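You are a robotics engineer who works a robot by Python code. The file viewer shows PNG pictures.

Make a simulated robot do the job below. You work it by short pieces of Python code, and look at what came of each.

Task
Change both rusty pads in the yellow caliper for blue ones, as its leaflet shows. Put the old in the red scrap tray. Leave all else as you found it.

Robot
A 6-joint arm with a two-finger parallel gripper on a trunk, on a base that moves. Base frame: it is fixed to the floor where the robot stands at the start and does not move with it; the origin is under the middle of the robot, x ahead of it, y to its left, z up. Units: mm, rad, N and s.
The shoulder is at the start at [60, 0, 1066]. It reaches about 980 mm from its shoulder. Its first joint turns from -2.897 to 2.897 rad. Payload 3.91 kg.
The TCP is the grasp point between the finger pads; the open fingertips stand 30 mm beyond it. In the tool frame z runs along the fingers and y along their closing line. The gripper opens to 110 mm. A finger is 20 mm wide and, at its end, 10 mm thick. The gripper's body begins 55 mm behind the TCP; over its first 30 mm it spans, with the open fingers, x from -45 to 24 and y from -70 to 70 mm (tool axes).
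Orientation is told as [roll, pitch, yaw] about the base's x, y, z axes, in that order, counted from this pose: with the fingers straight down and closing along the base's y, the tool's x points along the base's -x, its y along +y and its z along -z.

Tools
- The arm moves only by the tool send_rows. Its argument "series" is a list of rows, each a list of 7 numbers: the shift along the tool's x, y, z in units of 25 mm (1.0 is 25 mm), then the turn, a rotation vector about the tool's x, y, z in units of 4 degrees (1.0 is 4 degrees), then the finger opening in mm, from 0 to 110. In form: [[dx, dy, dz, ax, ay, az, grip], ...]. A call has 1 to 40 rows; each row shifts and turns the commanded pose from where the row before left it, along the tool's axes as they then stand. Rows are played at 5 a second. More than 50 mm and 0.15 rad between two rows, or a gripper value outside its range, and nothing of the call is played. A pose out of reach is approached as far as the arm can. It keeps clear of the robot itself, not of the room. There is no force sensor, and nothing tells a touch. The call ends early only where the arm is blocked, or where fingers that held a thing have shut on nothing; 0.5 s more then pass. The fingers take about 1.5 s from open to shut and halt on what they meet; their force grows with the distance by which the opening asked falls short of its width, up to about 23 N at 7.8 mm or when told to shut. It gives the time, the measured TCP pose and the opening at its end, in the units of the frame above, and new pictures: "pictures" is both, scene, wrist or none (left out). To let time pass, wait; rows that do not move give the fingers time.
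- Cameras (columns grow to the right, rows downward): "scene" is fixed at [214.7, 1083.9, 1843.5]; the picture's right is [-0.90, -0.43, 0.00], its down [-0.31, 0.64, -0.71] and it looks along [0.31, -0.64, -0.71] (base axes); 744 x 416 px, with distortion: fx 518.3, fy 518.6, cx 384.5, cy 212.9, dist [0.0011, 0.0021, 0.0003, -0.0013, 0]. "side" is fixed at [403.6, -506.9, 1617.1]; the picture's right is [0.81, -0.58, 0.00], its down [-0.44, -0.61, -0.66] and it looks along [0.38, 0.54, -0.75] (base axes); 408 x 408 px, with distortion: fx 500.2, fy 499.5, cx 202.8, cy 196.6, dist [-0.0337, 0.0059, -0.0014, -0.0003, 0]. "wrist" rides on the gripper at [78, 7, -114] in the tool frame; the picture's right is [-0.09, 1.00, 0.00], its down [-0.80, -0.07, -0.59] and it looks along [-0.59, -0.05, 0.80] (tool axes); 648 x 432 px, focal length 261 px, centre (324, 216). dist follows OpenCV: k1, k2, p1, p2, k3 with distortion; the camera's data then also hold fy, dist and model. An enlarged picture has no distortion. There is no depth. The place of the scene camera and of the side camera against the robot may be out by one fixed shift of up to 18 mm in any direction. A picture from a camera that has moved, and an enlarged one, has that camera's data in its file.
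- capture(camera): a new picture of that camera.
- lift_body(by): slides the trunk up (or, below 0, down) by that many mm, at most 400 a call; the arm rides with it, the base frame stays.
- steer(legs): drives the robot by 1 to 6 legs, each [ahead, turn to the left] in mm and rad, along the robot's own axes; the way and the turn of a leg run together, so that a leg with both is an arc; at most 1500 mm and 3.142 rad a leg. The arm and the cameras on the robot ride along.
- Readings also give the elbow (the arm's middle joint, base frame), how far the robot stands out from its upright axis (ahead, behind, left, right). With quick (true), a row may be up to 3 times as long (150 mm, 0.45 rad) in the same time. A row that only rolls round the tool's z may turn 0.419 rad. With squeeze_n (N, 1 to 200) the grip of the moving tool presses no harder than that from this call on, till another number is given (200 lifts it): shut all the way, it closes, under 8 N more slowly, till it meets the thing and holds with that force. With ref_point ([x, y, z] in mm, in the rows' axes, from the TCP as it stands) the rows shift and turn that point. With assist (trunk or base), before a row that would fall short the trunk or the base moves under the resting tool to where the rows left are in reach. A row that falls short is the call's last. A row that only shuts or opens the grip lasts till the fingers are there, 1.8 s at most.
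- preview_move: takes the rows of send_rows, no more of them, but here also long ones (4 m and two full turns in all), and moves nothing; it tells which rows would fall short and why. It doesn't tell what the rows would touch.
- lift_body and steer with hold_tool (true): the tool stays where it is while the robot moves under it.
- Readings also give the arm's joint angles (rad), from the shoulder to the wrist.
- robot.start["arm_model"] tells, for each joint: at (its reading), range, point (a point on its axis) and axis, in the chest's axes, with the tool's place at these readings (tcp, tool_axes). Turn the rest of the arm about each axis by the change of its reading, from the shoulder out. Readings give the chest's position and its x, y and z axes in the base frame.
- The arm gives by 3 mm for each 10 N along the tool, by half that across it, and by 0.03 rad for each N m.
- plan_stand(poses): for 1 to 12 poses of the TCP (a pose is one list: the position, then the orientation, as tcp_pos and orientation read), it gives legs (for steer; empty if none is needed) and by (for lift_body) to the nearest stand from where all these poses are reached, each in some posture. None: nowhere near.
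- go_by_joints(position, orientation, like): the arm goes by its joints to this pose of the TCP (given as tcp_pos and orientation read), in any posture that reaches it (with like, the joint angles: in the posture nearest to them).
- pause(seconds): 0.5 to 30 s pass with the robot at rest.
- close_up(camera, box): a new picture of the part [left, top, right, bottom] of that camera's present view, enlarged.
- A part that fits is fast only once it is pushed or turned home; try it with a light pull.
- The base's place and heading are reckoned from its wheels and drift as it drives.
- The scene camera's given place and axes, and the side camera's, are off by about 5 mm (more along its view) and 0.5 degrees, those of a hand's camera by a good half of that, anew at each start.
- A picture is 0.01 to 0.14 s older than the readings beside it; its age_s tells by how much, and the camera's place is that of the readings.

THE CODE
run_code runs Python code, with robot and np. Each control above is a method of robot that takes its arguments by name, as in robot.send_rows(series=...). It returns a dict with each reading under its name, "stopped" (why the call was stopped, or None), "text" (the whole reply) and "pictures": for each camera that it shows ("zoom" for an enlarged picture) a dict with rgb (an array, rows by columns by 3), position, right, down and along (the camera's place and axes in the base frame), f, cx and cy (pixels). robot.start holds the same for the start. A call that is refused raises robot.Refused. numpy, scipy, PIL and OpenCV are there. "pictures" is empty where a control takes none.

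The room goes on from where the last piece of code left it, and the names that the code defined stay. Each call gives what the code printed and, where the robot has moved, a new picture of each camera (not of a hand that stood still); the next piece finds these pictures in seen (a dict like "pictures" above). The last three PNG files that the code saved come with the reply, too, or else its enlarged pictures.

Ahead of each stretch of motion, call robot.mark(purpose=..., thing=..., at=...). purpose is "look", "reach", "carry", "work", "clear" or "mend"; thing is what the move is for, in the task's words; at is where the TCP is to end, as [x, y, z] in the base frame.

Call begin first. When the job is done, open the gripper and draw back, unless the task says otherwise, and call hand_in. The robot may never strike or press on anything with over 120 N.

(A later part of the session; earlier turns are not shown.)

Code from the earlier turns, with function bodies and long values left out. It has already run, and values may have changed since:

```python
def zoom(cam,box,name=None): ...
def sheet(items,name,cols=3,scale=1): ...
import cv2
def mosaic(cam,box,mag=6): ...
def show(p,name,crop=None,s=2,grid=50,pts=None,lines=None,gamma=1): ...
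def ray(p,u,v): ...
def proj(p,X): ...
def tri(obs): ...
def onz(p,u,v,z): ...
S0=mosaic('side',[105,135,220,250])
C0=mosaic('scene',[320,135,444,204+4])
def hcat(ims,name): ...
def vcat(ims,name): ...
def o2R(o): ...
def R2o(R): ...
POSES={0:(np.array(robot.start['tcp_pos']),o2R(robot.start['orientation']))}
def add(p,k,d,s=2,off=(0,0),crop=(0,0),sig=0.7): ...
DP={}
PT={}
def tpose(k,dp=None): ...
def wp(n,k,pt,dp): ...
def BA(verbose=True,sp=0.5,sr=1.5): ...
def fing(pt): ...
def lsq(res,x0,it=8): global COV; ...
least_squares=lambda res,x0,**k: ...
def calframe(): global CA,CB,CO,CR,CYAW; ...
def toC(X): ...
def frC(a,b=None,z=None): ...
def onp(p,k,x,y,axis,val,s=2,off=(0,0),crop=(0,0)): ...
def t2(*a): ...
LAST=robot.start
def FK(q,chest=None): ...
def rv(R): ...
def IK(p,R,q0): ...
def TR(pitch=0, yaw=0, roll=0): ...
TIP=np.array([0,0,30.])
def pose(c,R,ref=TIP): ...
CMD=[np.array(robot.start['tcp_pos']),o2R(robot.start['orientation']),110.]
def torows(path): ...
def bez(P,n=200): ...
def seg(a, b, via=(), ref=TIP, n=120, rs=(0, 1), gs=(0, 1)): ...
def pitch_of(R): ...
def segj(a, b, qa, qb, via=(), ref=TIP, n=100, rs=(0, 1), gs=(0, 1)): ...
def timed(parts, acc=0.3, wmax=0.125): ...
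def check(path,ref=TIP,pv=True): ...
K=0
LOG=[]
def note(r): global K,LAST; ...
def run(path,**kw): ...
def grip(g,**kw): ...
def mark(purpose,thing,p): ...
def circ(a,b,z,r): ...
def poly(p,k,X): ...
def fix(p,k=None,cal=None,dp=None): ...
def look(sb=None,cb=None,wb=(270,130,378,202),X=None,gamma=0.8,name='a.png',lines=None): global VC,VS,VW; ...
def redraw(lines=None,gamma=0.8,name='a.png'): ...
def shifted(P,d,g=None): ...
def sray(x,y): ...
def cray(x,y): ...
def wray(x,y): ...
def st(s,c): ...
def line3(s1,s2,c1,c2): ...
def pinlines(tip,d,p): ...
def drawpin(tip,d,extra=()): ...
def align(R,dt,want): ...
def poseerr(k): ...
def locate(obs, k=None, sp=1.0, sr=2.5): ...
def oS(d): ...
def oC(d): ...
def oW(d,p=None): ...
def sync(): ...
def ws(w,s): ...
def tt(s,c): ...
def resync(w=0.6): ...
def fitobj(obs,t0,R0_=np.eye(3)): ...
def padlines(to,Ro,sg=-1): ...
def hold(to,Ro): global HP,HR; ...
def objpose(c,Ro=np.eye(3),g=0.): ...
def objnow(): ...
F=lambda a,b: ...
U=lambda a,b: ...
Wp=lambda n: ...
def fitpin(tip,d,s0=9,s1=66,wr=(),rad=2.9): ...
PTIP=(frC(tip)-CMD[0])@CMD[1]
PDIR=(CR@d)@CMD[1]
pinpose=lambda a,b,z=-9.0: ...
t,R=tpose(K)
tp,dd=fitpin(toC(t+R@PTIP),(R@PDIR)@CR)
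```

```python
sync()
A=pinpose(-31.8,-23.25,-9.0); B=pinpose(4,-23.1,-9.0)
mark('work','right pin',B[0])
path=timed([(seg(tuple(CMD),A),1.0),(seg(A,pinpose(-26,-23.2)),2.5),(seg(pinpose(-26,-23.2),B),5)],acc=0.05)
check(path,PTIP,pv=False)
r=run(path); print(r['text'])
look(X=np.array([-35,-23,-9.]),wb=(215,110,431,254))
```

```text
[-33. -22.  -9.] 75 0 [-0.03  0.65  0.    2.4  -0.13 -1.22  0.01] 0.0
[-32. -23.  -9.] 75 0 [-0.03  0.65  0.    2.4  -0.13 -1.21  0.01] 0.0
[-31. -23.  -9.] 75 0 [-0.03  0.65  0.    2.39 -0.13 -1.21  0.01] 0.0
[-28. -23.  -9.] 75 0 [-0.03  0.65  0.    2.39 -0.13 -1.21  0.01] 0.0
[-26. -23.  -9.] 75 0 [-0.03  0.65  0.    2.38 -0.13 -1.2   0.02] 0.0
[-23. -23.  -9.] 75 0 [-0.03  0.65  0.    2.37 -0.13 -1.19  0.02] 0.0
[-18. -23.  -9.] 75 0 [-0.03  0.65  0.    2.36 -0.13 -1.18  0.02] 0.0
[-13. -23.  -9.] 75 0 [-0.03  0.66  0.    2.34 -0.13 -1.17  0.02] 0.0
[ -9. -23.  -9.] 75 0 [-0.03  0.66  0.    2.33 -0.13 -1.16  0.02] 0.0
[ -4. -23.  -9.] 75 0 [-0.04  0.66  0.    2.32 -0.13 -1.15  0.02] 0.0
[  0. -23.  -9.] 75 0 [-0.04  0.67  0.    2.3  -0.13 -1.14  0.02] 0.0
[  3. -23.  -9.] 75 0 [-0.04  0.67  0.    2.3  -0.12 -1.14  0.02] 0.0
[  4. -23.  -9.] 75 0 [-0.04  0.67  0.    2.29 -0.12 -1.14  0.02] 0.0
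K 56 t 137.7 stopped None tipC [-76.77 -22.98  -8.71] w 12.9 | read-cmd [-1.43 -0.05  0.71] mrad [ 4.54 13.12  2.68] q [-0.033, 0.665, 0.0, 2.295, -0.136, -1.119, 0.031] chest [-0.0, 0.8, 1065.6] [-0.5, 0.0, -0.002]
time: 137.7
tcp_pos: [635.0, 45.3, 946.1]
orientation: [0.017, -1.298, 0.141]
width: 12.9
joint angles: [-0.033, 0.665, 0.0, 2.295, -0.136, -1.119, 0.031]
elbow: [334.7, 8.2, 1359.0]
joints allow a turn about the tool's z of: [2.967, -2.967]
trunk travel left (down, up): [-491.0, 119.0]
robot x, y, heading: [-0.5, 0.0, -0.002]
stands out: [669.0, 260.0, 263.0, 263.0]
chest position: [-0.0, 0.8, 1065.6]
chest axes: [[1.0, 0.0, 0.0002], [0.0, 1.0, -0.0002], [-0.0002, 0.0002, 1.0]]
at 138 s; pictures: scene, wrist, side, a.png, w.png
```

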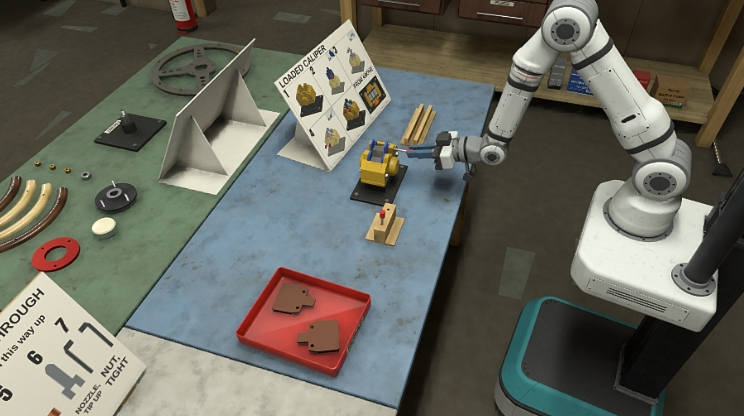

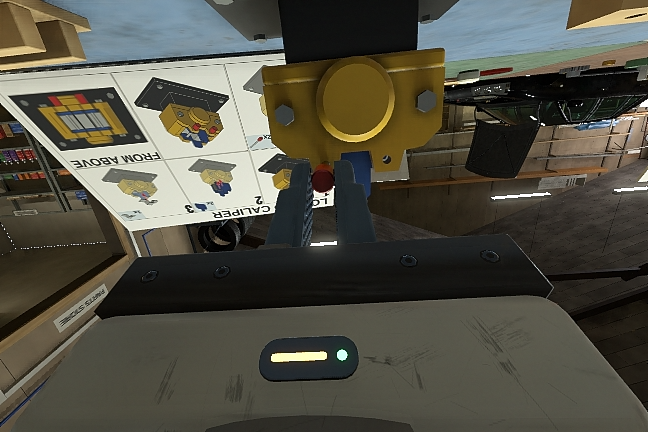

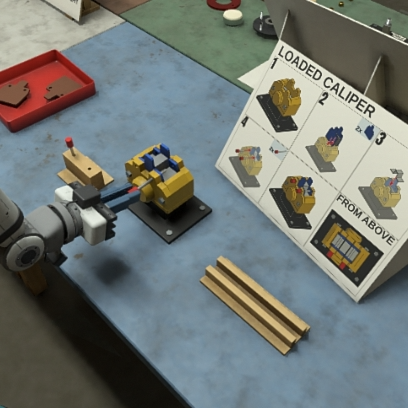

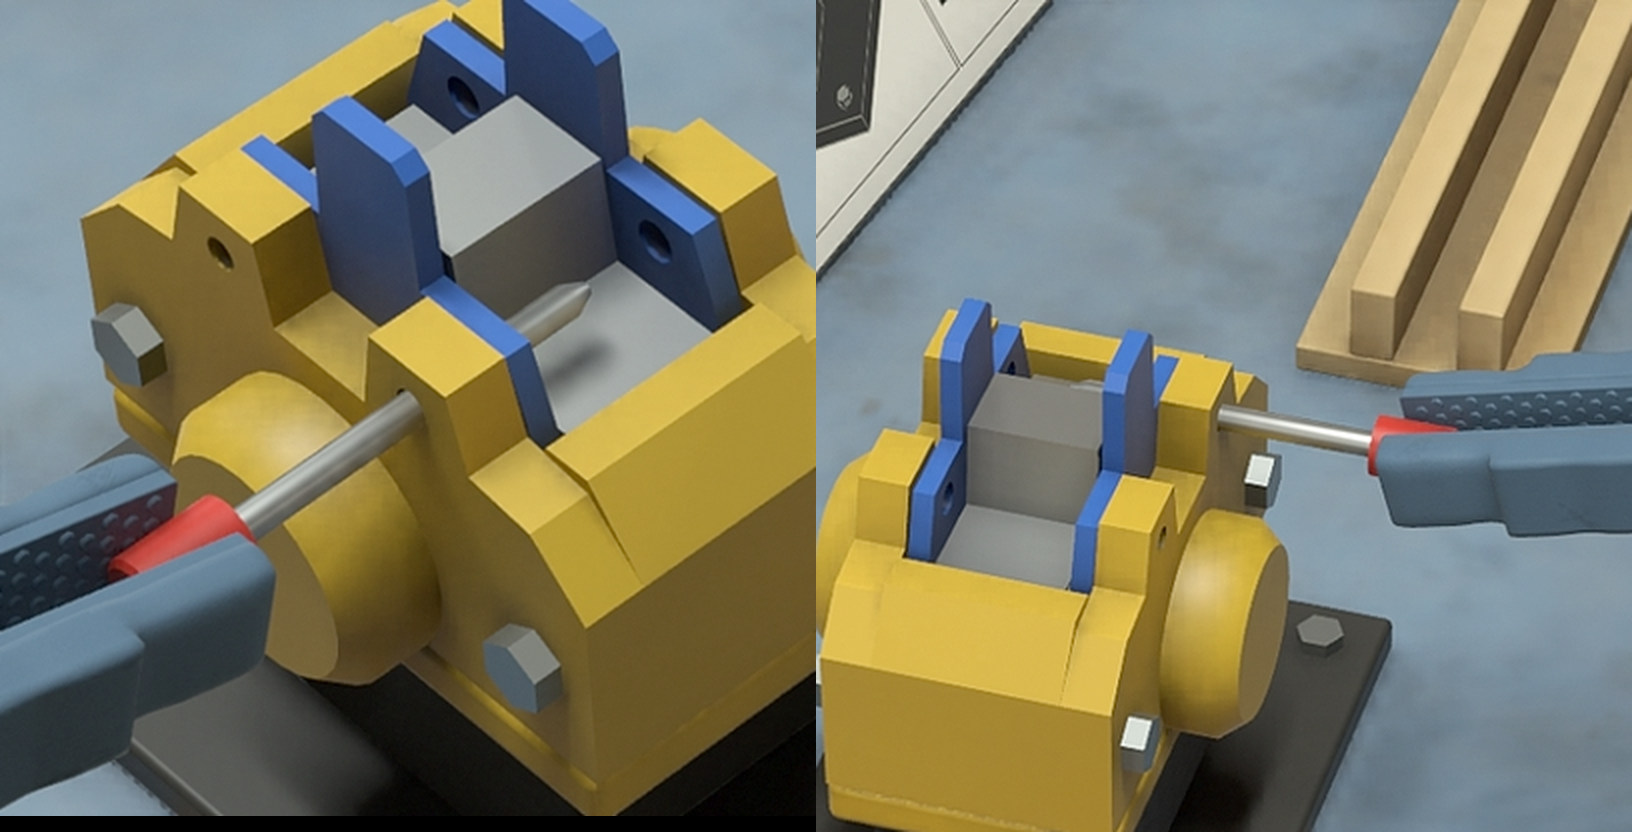

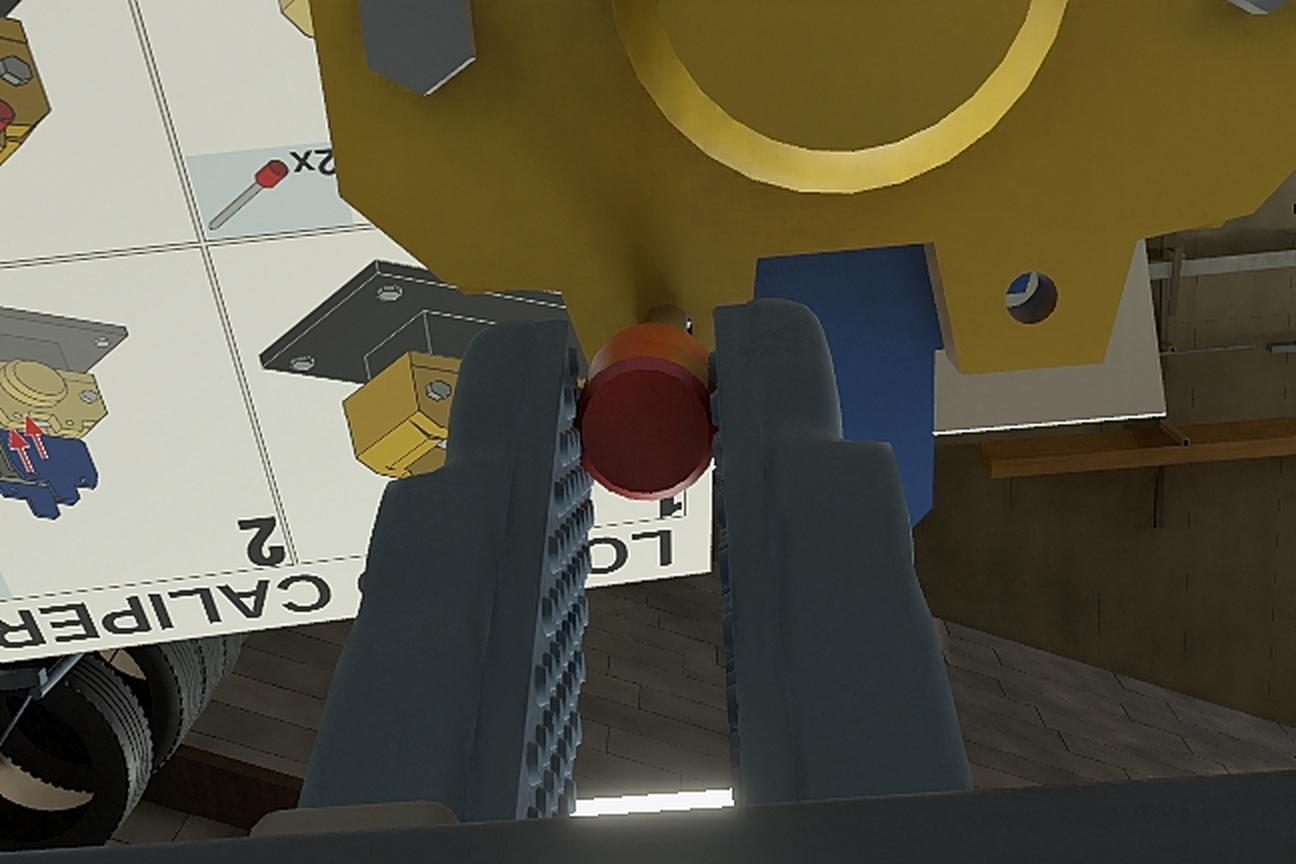

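```python
locate(oW({'WsR':(339,194),'NLnr':(959,373),'NLnl':(1104,361)})+oS({'T+tm':(177,484)})+oC({'T-tm':(1401,398)}))
t,R=tpose(K); print('pin tip',toC(t+R@PTIP),'dir',(R@PDIR)@CR*1000)
print('tip stereo',st((590,287),(1073,384)))
tp,dd=fitpin(toC(t+R@PTIP),(R@PDIR)@CR,s0=41,s1=70); print(tp,dd*1000)
print(onp(VS,K,590,287,2,-9),onp(VS,K,590,287,1,-23))
```

```text
res [ 1.   0.5  0.8  0.2 -1.3  0.3 -0.8 -2.2 -0.1 -1.2] 
tip [-77.57 -24.03  -9.4 ] true-cmd (array([-2.33, -0.99, -0.36]), array([ 5.38, 11.57,  3.23])) true-read [-0.81 -1.08 -0.74]
pin tip [  1.66 -23.83 -10.28] dir [999.93   3.26 -11.56]
tip stereo (array([  1.76, -23.53,  -8.19]), 0.23)
pin 1.6636845350326737 [-22.42  -9.12  18.77   2.7    2.99] 42 0.2808850443561347 []
[  1.66 -22.42  -9.12] [999.82  18.77   2.7 ]
[  2.52 -22.85  -9.  ] [  2.41 -23.    -8.81]
at 138 s; pictures: none, as the robot has not moved
```

```python
sync()
A=pinpose(12,-23.15,-9.0); B=pinpose(31,-23.1,-9.0)
mark('work','right pin',B[0])
path=timed([(seg(tuple(CMD),A),4),(seg(A,B),4)],acc=0.05)
r=run(path)
look(X=np.array([-15,-23,-9.]),wb=(215,110,431,254))
```

```text
K 57 t 140.1 stopped None tipC [-48.41 -22.62 -10.04] w 12.9 | read-cmd [-0.19  0.66 -1.09] mrad [-3.3  -2.87 -7.3 ] q [-0.051, 0.698, 0.0, 2.21, -0.106, -1.082, 0.023] chest [-1.1, -0.2, 1065.7] [-0.5, 0.0, -0.002]
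at 140 s; pictures: scene, wrist, side, a.png, w.png
```

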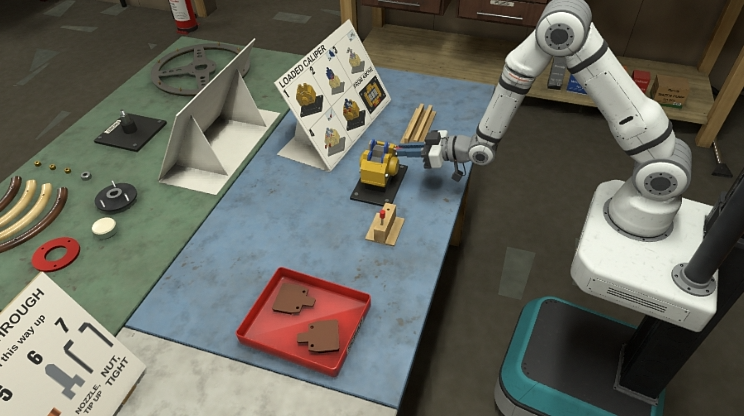

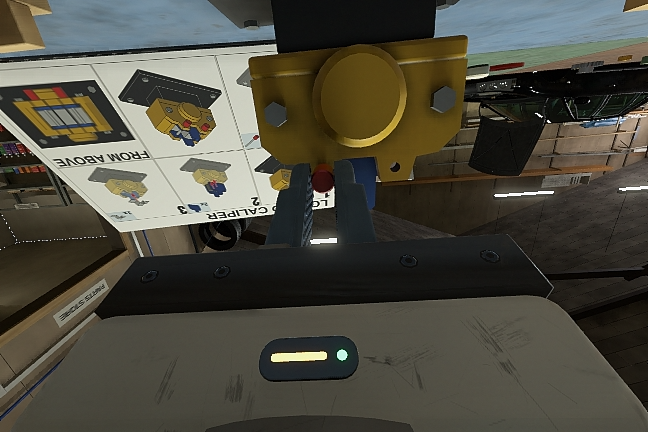

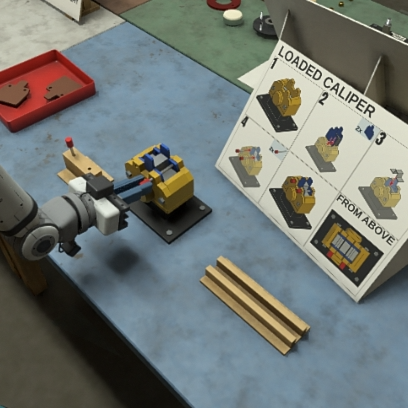

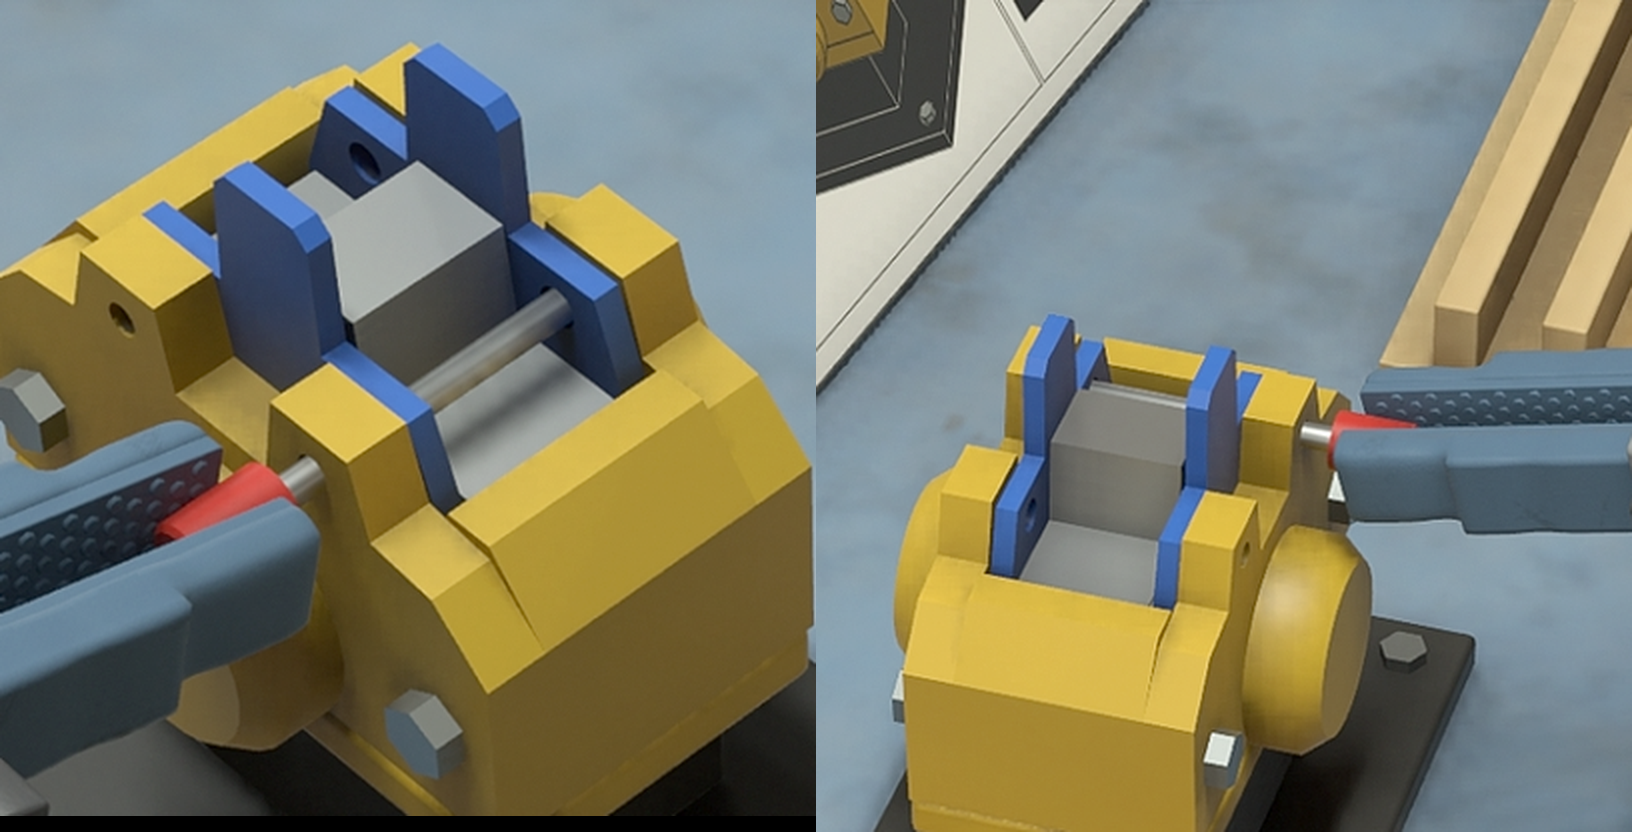

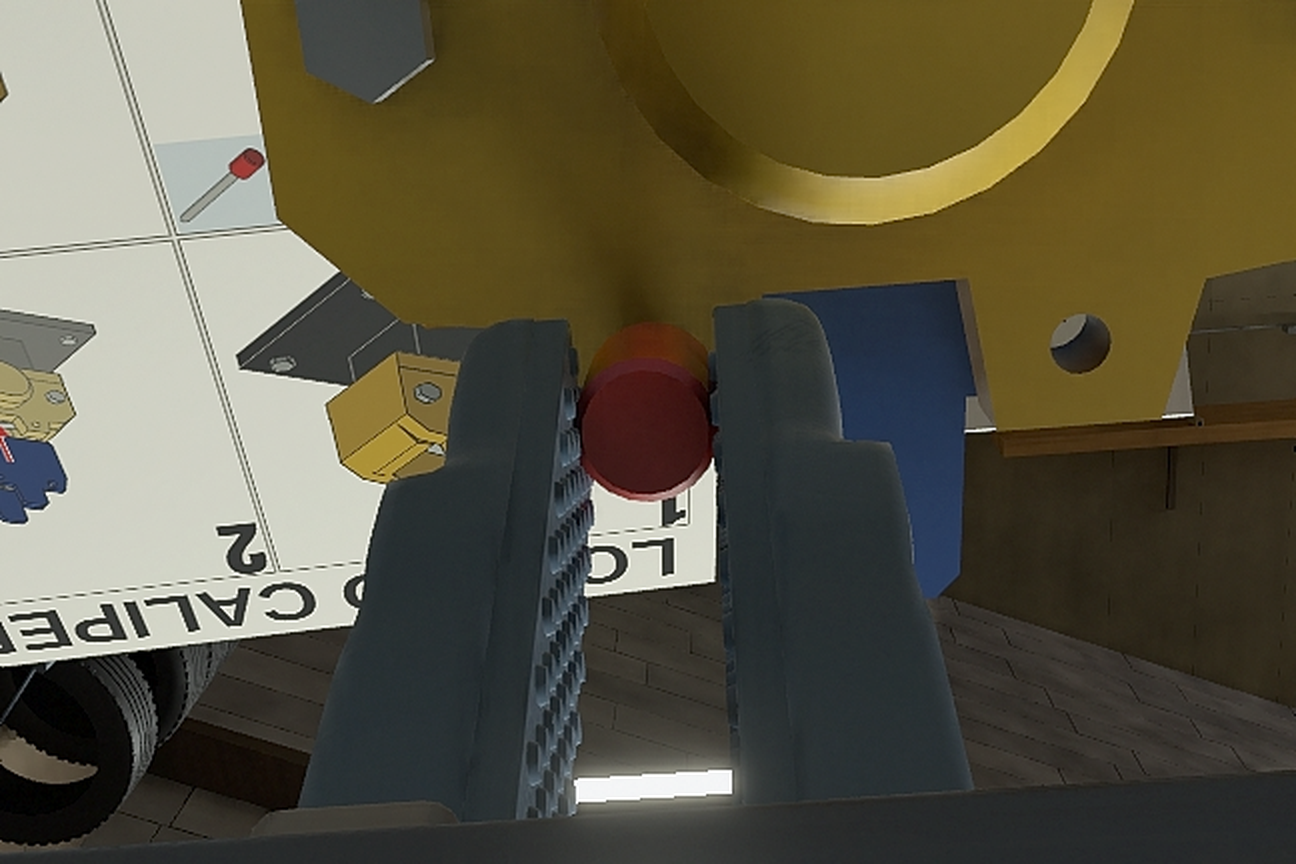

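```python
locate(oW({'WsR':(277,217),'NLnr':(998,431),'NLnl':(1164,417)})+oS({'T+tm':(222,449)})+oC({'T-tm':(1362,391)}))
t,R=tpose(K); print('pin tip',toC(t+R@PTIP),'dir',(R@PDIR)@CR*1000)
sync()
B=pinpose(42.5,-23.0,-9.0)
mark('work','right pin',B[0])
path=timed([(seg(tuple(CMD),B),2.5)],acc=0.04)
r=run(path)
look(X=np.array([-15,-23,-9.]),wb=(215,110,431,254))
```

```text
res [ 2.1  0.4 -0.3 -0.8 -1.1  0.6  0.4 -1.3 -0.2  0.2] 
tip [-48.47 -23.4   -9.48] true-cmd (array([-0.23, -0.36, -0.44]), array([-2.57, -3.54, -7.3 ])) true-read [-0.07 -0.79  0.55]
pin tip [ 30.77 -24.03  -9.16] dir [999.97  -7.29   3.54]
K 58 t 141.6 stopped None tipC [-38.85 -21.95  -9.73] w 13.0 | read-cmd [-2.11  1.01 -0.69] mrad [ 0.    0.15 -0.73] q [-0.051, 0.705, 0.0, 2.182, -0.113, -1.056, 0.03] chest [-1.4, -0.3, 1065.7] [-0.5, 0.0, -0.002]
at 142 s; pictures: scene, wrist, side, a.png, w.png
```

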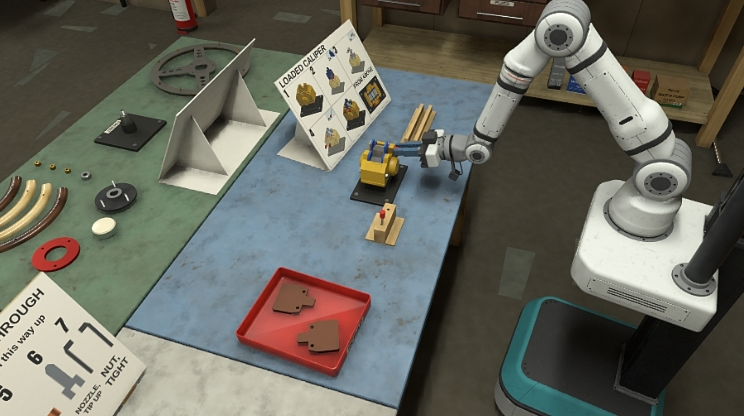

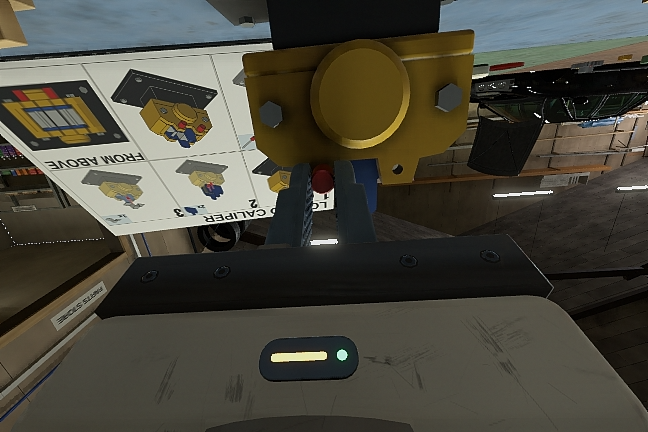

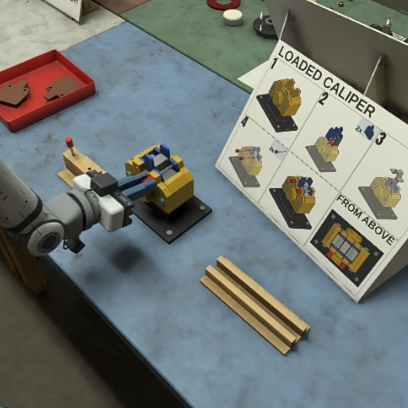

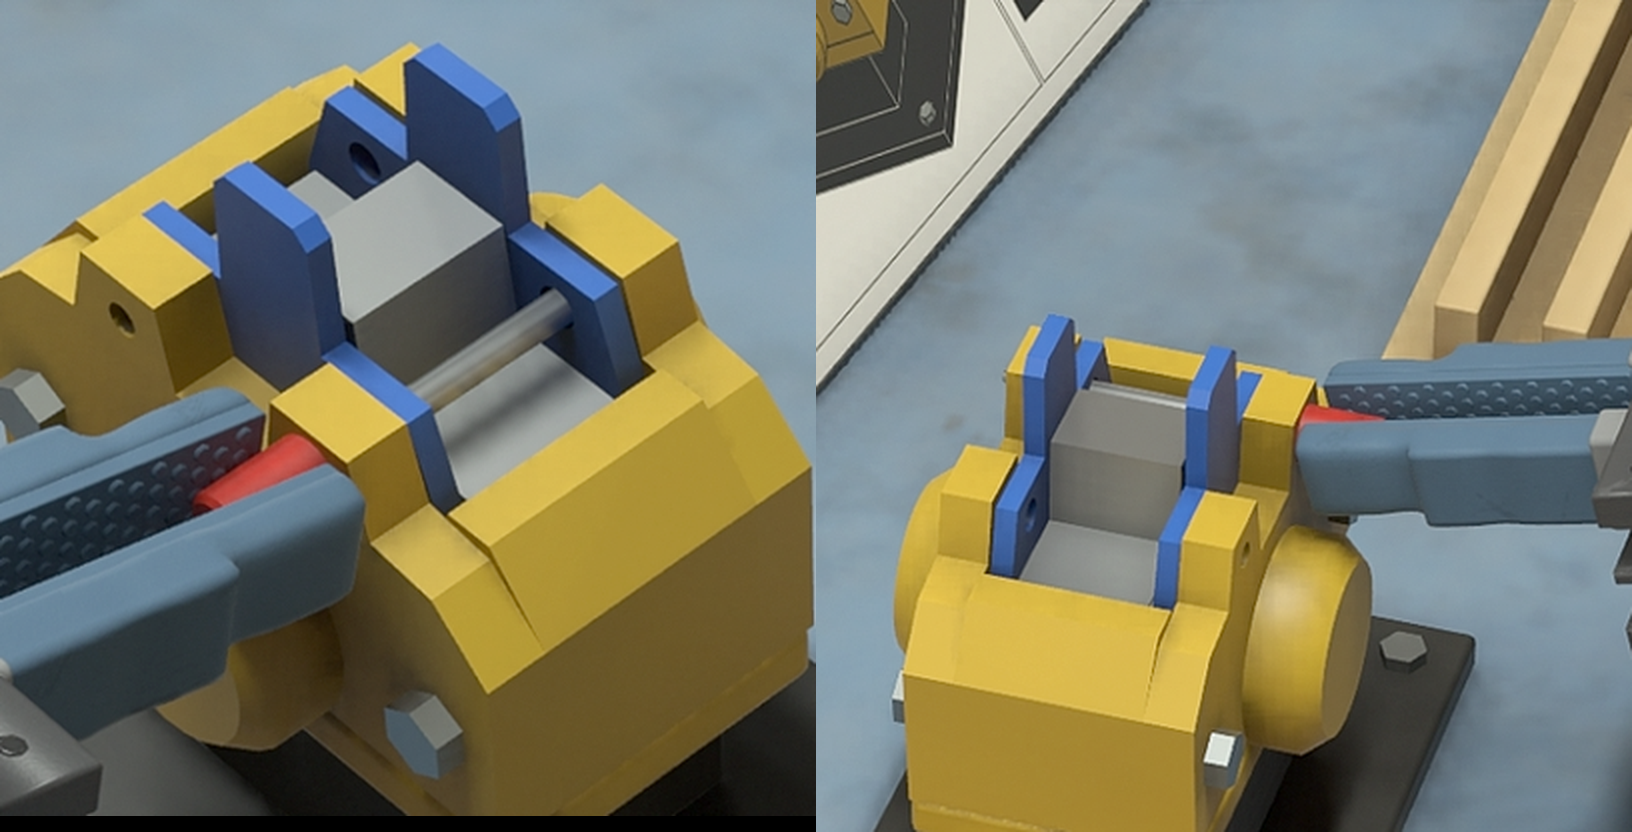

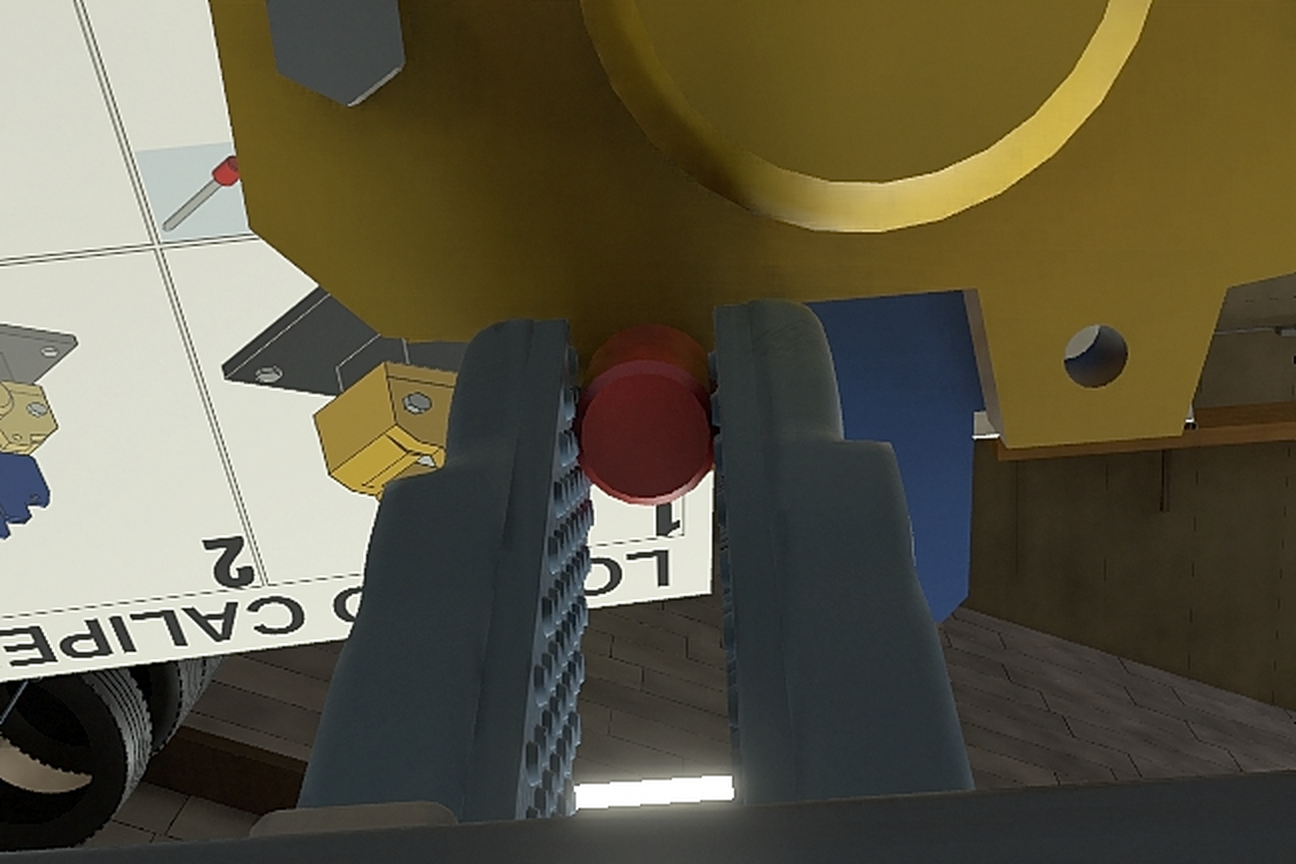

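```python
locate(oW({'WsR':(249,226),'NLnr':(1003,447),'NLnl':(1183,433)})+oS({'T+tm':(265,416)})+oC({'T-tm':(1324,384)}))
print(type(S0), S0.keys() if isinstance(S0,dict) else None, S0['rgb'].shape, C0['rgb'].shape)
def patch(p,X,half=22,size=400):
    q=fix(p); Xw=frC(X); u,v=proj(q,Xw); s=q['f']/np.dot(Xw-np.array(q['position']),q['along']); h=half*s
    # same virtual camera for each picture
    o=np.array(q['position']); al=Xw-o; D=np.linalg.norm(al); al/=D; ri=np.cross(al,[0,0,1]); ri/=np.linalg.norm(ri); dn=np.cross(al,ri)
    src=np.float32([proj(q,Xw+ri*i*half+dn*j*half) for i,j in[(-1,-1),(1,-1),(1,1),(-1,1)]])
    H=cv2.getPerspectiveTransform(src,np.float32([[0,0],[size,0],[size,size],[0,size]]))
    im=cv2.warpPerspective(np.ascontiguousarray(p['rgb']).astype(np.uint8),H,(size,size),flags=cv2.INTER_CUBIC)
    return (255*(im/255.)**0.8).astype(np.uint8)
from PIL import Image
def compare(b,rows,name='cmp.png'):
    Image.fromarray(np.vstack([np.hstack([patch(s,[-42,b,-9]),patch(c,[-42,b,-9]),patch(c,[34,b,-9])]) for s,c in rows])).save(name)
S58,C58,W58=VS,VC,VW
compare(-23,[(S0,C0),(VS,VC)])
```

```text
res [ 0.9  0.4  1.8 -0.3 -2.7  0.4 -0.3 -1.7 -0.4  0.1] 
tip [-39.5  -22.79  -9.05] true-cmd (array([-2.76,  0.15, -0.01]), array([ 0.24, -0.25, -1.05])) true-read [-0.65 -0.83  0.67]
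<class 'dict'> dict_keys(['position', 'right', 'down', 'along', 'f', 'cx', 'cy', 'age_s', 'rgb', 'cam']) (689, 688, 3) (437, 743, 3)
at 142 s; pictures: cmp.png
```

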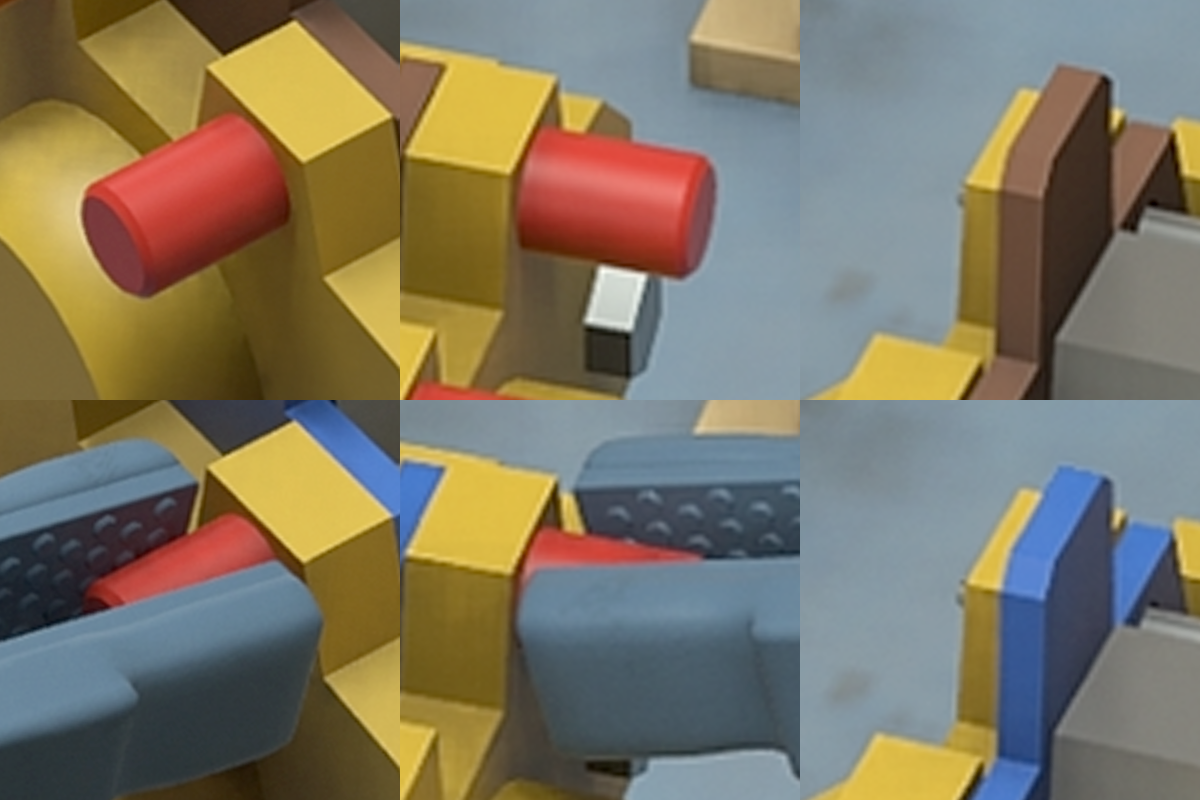

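```python
r=robot.preview_move(series=[[0,0,0,0,0,0,0]]); print(r['text']); print({k:v for k,v in r.items() if k not in('text','pictures')})
for k in sorted(POSES):
    try: print(k,k in DP,toC(POSES[k][2]+POSES[k][3]@TIP).round(1),poseerr(k)[0].round(1))
    except Exception as e: print(k,e)
```

```text
every row is in reach
{'stopped': None, 'every row is in reach': ''}
0 tuple index out of range
1 tuple index out of range
2 tuple index out of range
3 tuple index out of range
4 tuple index out of range
5 tuple index out of range
6 tuple index out of range
7 tuple index out of range
8 tuple index out of range
9 tuple index out of range
10 tuple index out of range
11 tuple index out of range
12 tuple index out of range
13 tuple index out of range
14 tuple index out of range
15 tuple index out of range
16 tuple index out of range
17 tuple index out of range
18 tuple index out of range
19 tuple index out of range
20 tuple index out of range
21 tuple index out of range
22 tuple index out of range
23 tuple index out of range
24 tuple index out of range
25 tuple index out of range
26 tuple index out of range
27 tuple index out of range
28 tuple index out of range
29 tuple index out of range
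30 tuple index out of range
31 tuple index out of range
32 tuple index out of range
33 tuple index out of range
34 tuple index out of range
35 tuple index out of range
36 tuple index out of range
37 tuple index out of range
38 tuple index out of range
39 tuple index out of range
40 tuple index out of range
41 tuple index out of range
42 tuple index out of range
43 tuple index out of range
44 tuple index out of range
45 tuple index out of range
46 tuple index out of range
47 tuple index out of range
48 tuple index out of range
49 tuple index out of range
50 tuple index out of range
51 tuple index out of range
52 tuple index out of range
53 tuple index out of range
54 tuple index out of range
55 tuple index out of range
56 tuple index out of range
57 tuple index out of range
58 tuple index out of range
at 142 s; pictures: scene, wrist, side
```

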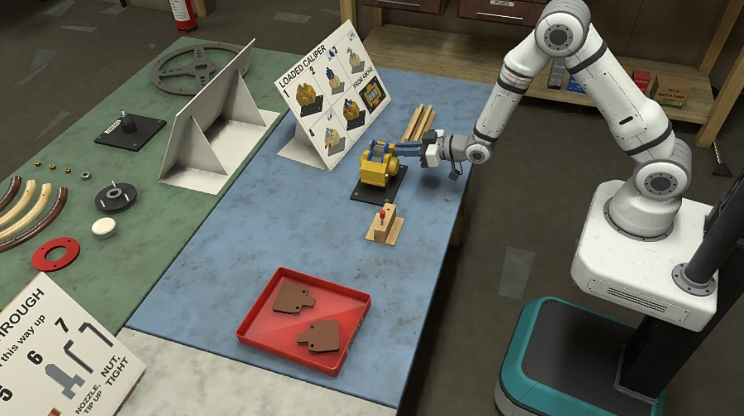

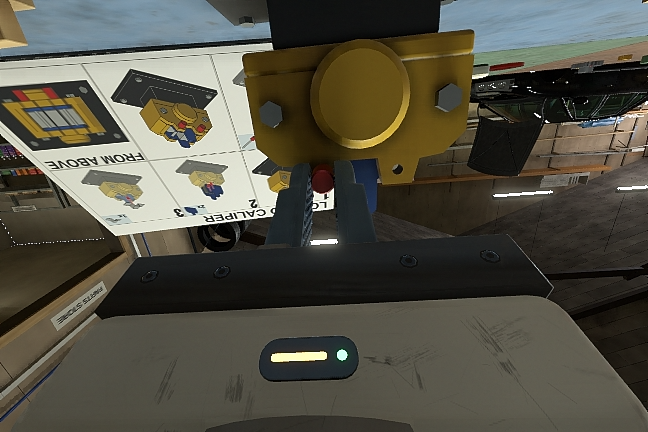

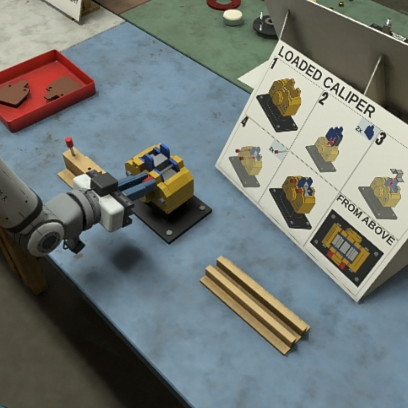

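```python
for k in range(1,K+1):
    _,p,Rc,_q=LOG[k-1]; print(k,int(k in DP),toC(p+Rc@TIP).round(1),poseerr(k)[0].round(1),POSES[k][2])
```

```text
1 1 [-66.3  22.1  -1.8] [-0.4 -0.1 -0.2] 28.5
2 0 [-38.7  23.3  -8.8] [-0.8  0.3 -0.2] 24.6
3 0 [-38.7  23.3  -8.8] [-0.8 -0.1 -0.4] 12.6
4 0 [-117.7   23.3   -8.8] [-0.4  1.9 -0.1] 12.6
5 1 [-70.4 197.1   6.6] [-0.8  0.7  1.1] 12.6
6 0 [-70.7 196.6 -41.6] [-1.5  2.1 -0.4] 12.6
7 0 [-70.7 196.6 -41.6] [-2.3  3.5  0.5] 24.5
8 1 [-38.7 -22.9  -8.9] [-2.   0.6 -0.8] 24.5
9 0 [-39.2 -23.2  -9.8] [ 0.1 -0.8  1.3] 12.9
10 1 [-118.2  -23.1   -9.8] [ 0.1 -0.4  0.3] 12.9
11 1 [-70.2 141.9   7.5] [1.5 0.1 2.1] 12.9
12 0 [-69.8 141.5 -41.6] [-0.3  0.6 -0.7] 12.9
13 0 [-69.8 141.5 -41.6] [-0.1  0.7 -0.9] 25.0
14 1 [-0.  -0.1 31.4] [-0.3  0.5 -2.4] 33.7
15 1 [  0.1  -0.  -13.3] [ 0.4 -0.5 -0.5] 22.1
16 1 [ 0.1 -0.  42.7] [1.4 0.3 1. ] 22.1
17 0 [-129.9   -0.  -118. ] [-1.1  0.7  0.2] 22.1
18 0 [-129.9   -0.  -118. ] [-2.3  0.8 -1.8] 36.2
19 1 [-19.1   0.    5.7] [-0.9 -0.5 -0.1] 36.2
20 0 [-19.1   0.    5.7] [-0.6 -0.4  0.5] 22.9
21 1 [-19.1   0.   83.7] [0.7 0.1 0.8] 23.1
22 0 [ 62.4 462.1 -55.7] [-19.8 -70.5  86.4] 0.0
23 0 [ 42.6 391.6  30.7] [0.8 0.7 0.2] 0.0
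24 1 [ 68.3 278.4 -96.6] [-0.8  2.1 -0.4] 93.7
25 0 [ 68.9 285.3 -69.6] [ 1.9 -1.8  0.2] 75.8
26 0 [ -38.2  528.  -117.6] [ 0.3 -1.4  1.1] 75.8
27 0 [ -38.   527.1 -117. ] [ 0.8 -2.3 -0.5] 86.8
28 1 [19.3  0.1 31.7] [ 2.  -1.1 -1.4] 20.5
29 0 [19.2  0.  -5. ] [-1.6 -0.5 -0.9] 4.7
30 1 [19.2  0.  72. ] [-0.4 -0.1  0.6] 4.7
31 0 [ 49.7 453.8 -82.7] [-0.3  0.1  0.2] 4.7
32 0 [ 49.5 453.9 -82.6] [-0.3  0.6  0.4] 44.2
33 1 [ -34.8 -240.   -20.5] [ 0.4 -0.7  0.7] 19.8
34 0 [ -34.8 -240.   -57.5] [-0.3  0.4 -0.7] 5.0
35 1 [19.  0. 67.] [-0.7 -0.5 -0.2] 5.0
36 1 [19.4  0.8 37.9] [0.5 1.  1.2] 5.0
37 1 [19.4  0.9 -8.4] [-0.3  0.2  1.6] 5.0
38 0 [19.1  1.1 -6.8] [-0.1 -0.5 -1.7] 19.7
39 1 [ -34.7 -340.   -20.5] [-0.6  0.4 -1.2] 19.7
40 0 [ -34.7 -340.   -57. ] [ 0.5  0.3 -1.5] 4.9
41 1 [-19.  -0.  66.] [ 1.6 -0.8 -2.3] 4.9
42 1 [-19.1   0.6  39.5] [0.9 0.4 0.5] 4.9
43 1 [-19.3   0.7  -7. ] [-0.5  0.5  0.8] 4.9
44 0 [-19.8   1.2  -6.2] [ 0.3  0.4 -1.7] 19.9
45 1 [-131.9   -0.6  -98.8] [ 0.4 -1.2 -0.8] 37.1
46 0 [-131.9   -0.6 -119.5] [ 0.1  0.6 -1. ] 22.2
47 1 [-0.4  0.2 36. ] [-1.1  2.8 -0.4] 22.2
48 1 [-0.4  0.  -2.5] [ 0.1 -0.3  1. ] 22.1
49 1 [ -0.4   0.  -15. ] [ 0.6 -1.   0.4] 22.1
50 0 [  0.2  -1.  -14.5] [-0.1 -0.7 -0.7] 32.3
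51 1 [-71.7 143.  -21.3] [-1.6 -0.5 -1.9] 26.3
52 0 [-71.7 142.7 -43. ] [-1.   0.6  1. ] 12.9
53 1 [-72.1 142.2   9. ] [1.3 0.3 0.1] 12.9
54 1 [-120.8  -23.7   -8.8] [-0.3  1.1  0.9] 12.9
55 1 [-111.2  -22.9   -9. ] [-1.   1.2  0.3] 12.9
56 1 [-75.2 -23.   -9. ] [-2.3 -1.  -0.4] 12.9
57 1 [-48.2 -23.   -9. ] [-0.2 -0.4 -0.4] 12.9
58 1 [-36.7 -22.9  -9. ] [-2.8  0.1 -0. ] 13.0
at 142 s; pictures: none, as the robot has not moved
```

```python
sync()
B=shifted(tuple(CMD),[-1.5,0,0])
mark('work','right pin',B[0])
r=run(timed([(seg(tuple(CMD),B),0.8)],acc=0.04))
look(X=np.array([-15,-23,-9.]),wb=(215,110,431,254))
compare(-23,[(S58,C58),(VS,VC)])
```

```text
K 59 t 142.4 stopped None tipC [-38.74 -22.09  -9.64] w 12.4 | read-cmd [ 2.23  0.72 -0.67] mrad [ 0.02 -2.61 -0.71] q [-0.051, 0.705, 0.0, 2.183, -0.115, -1.061, 0.03] chest [-0.9, -0.3, 1065.7] [-0.5, 0.0, -0.002]
at 142 s; pictures: scene, wrist, side, a.png, w.png, cmp.png
```

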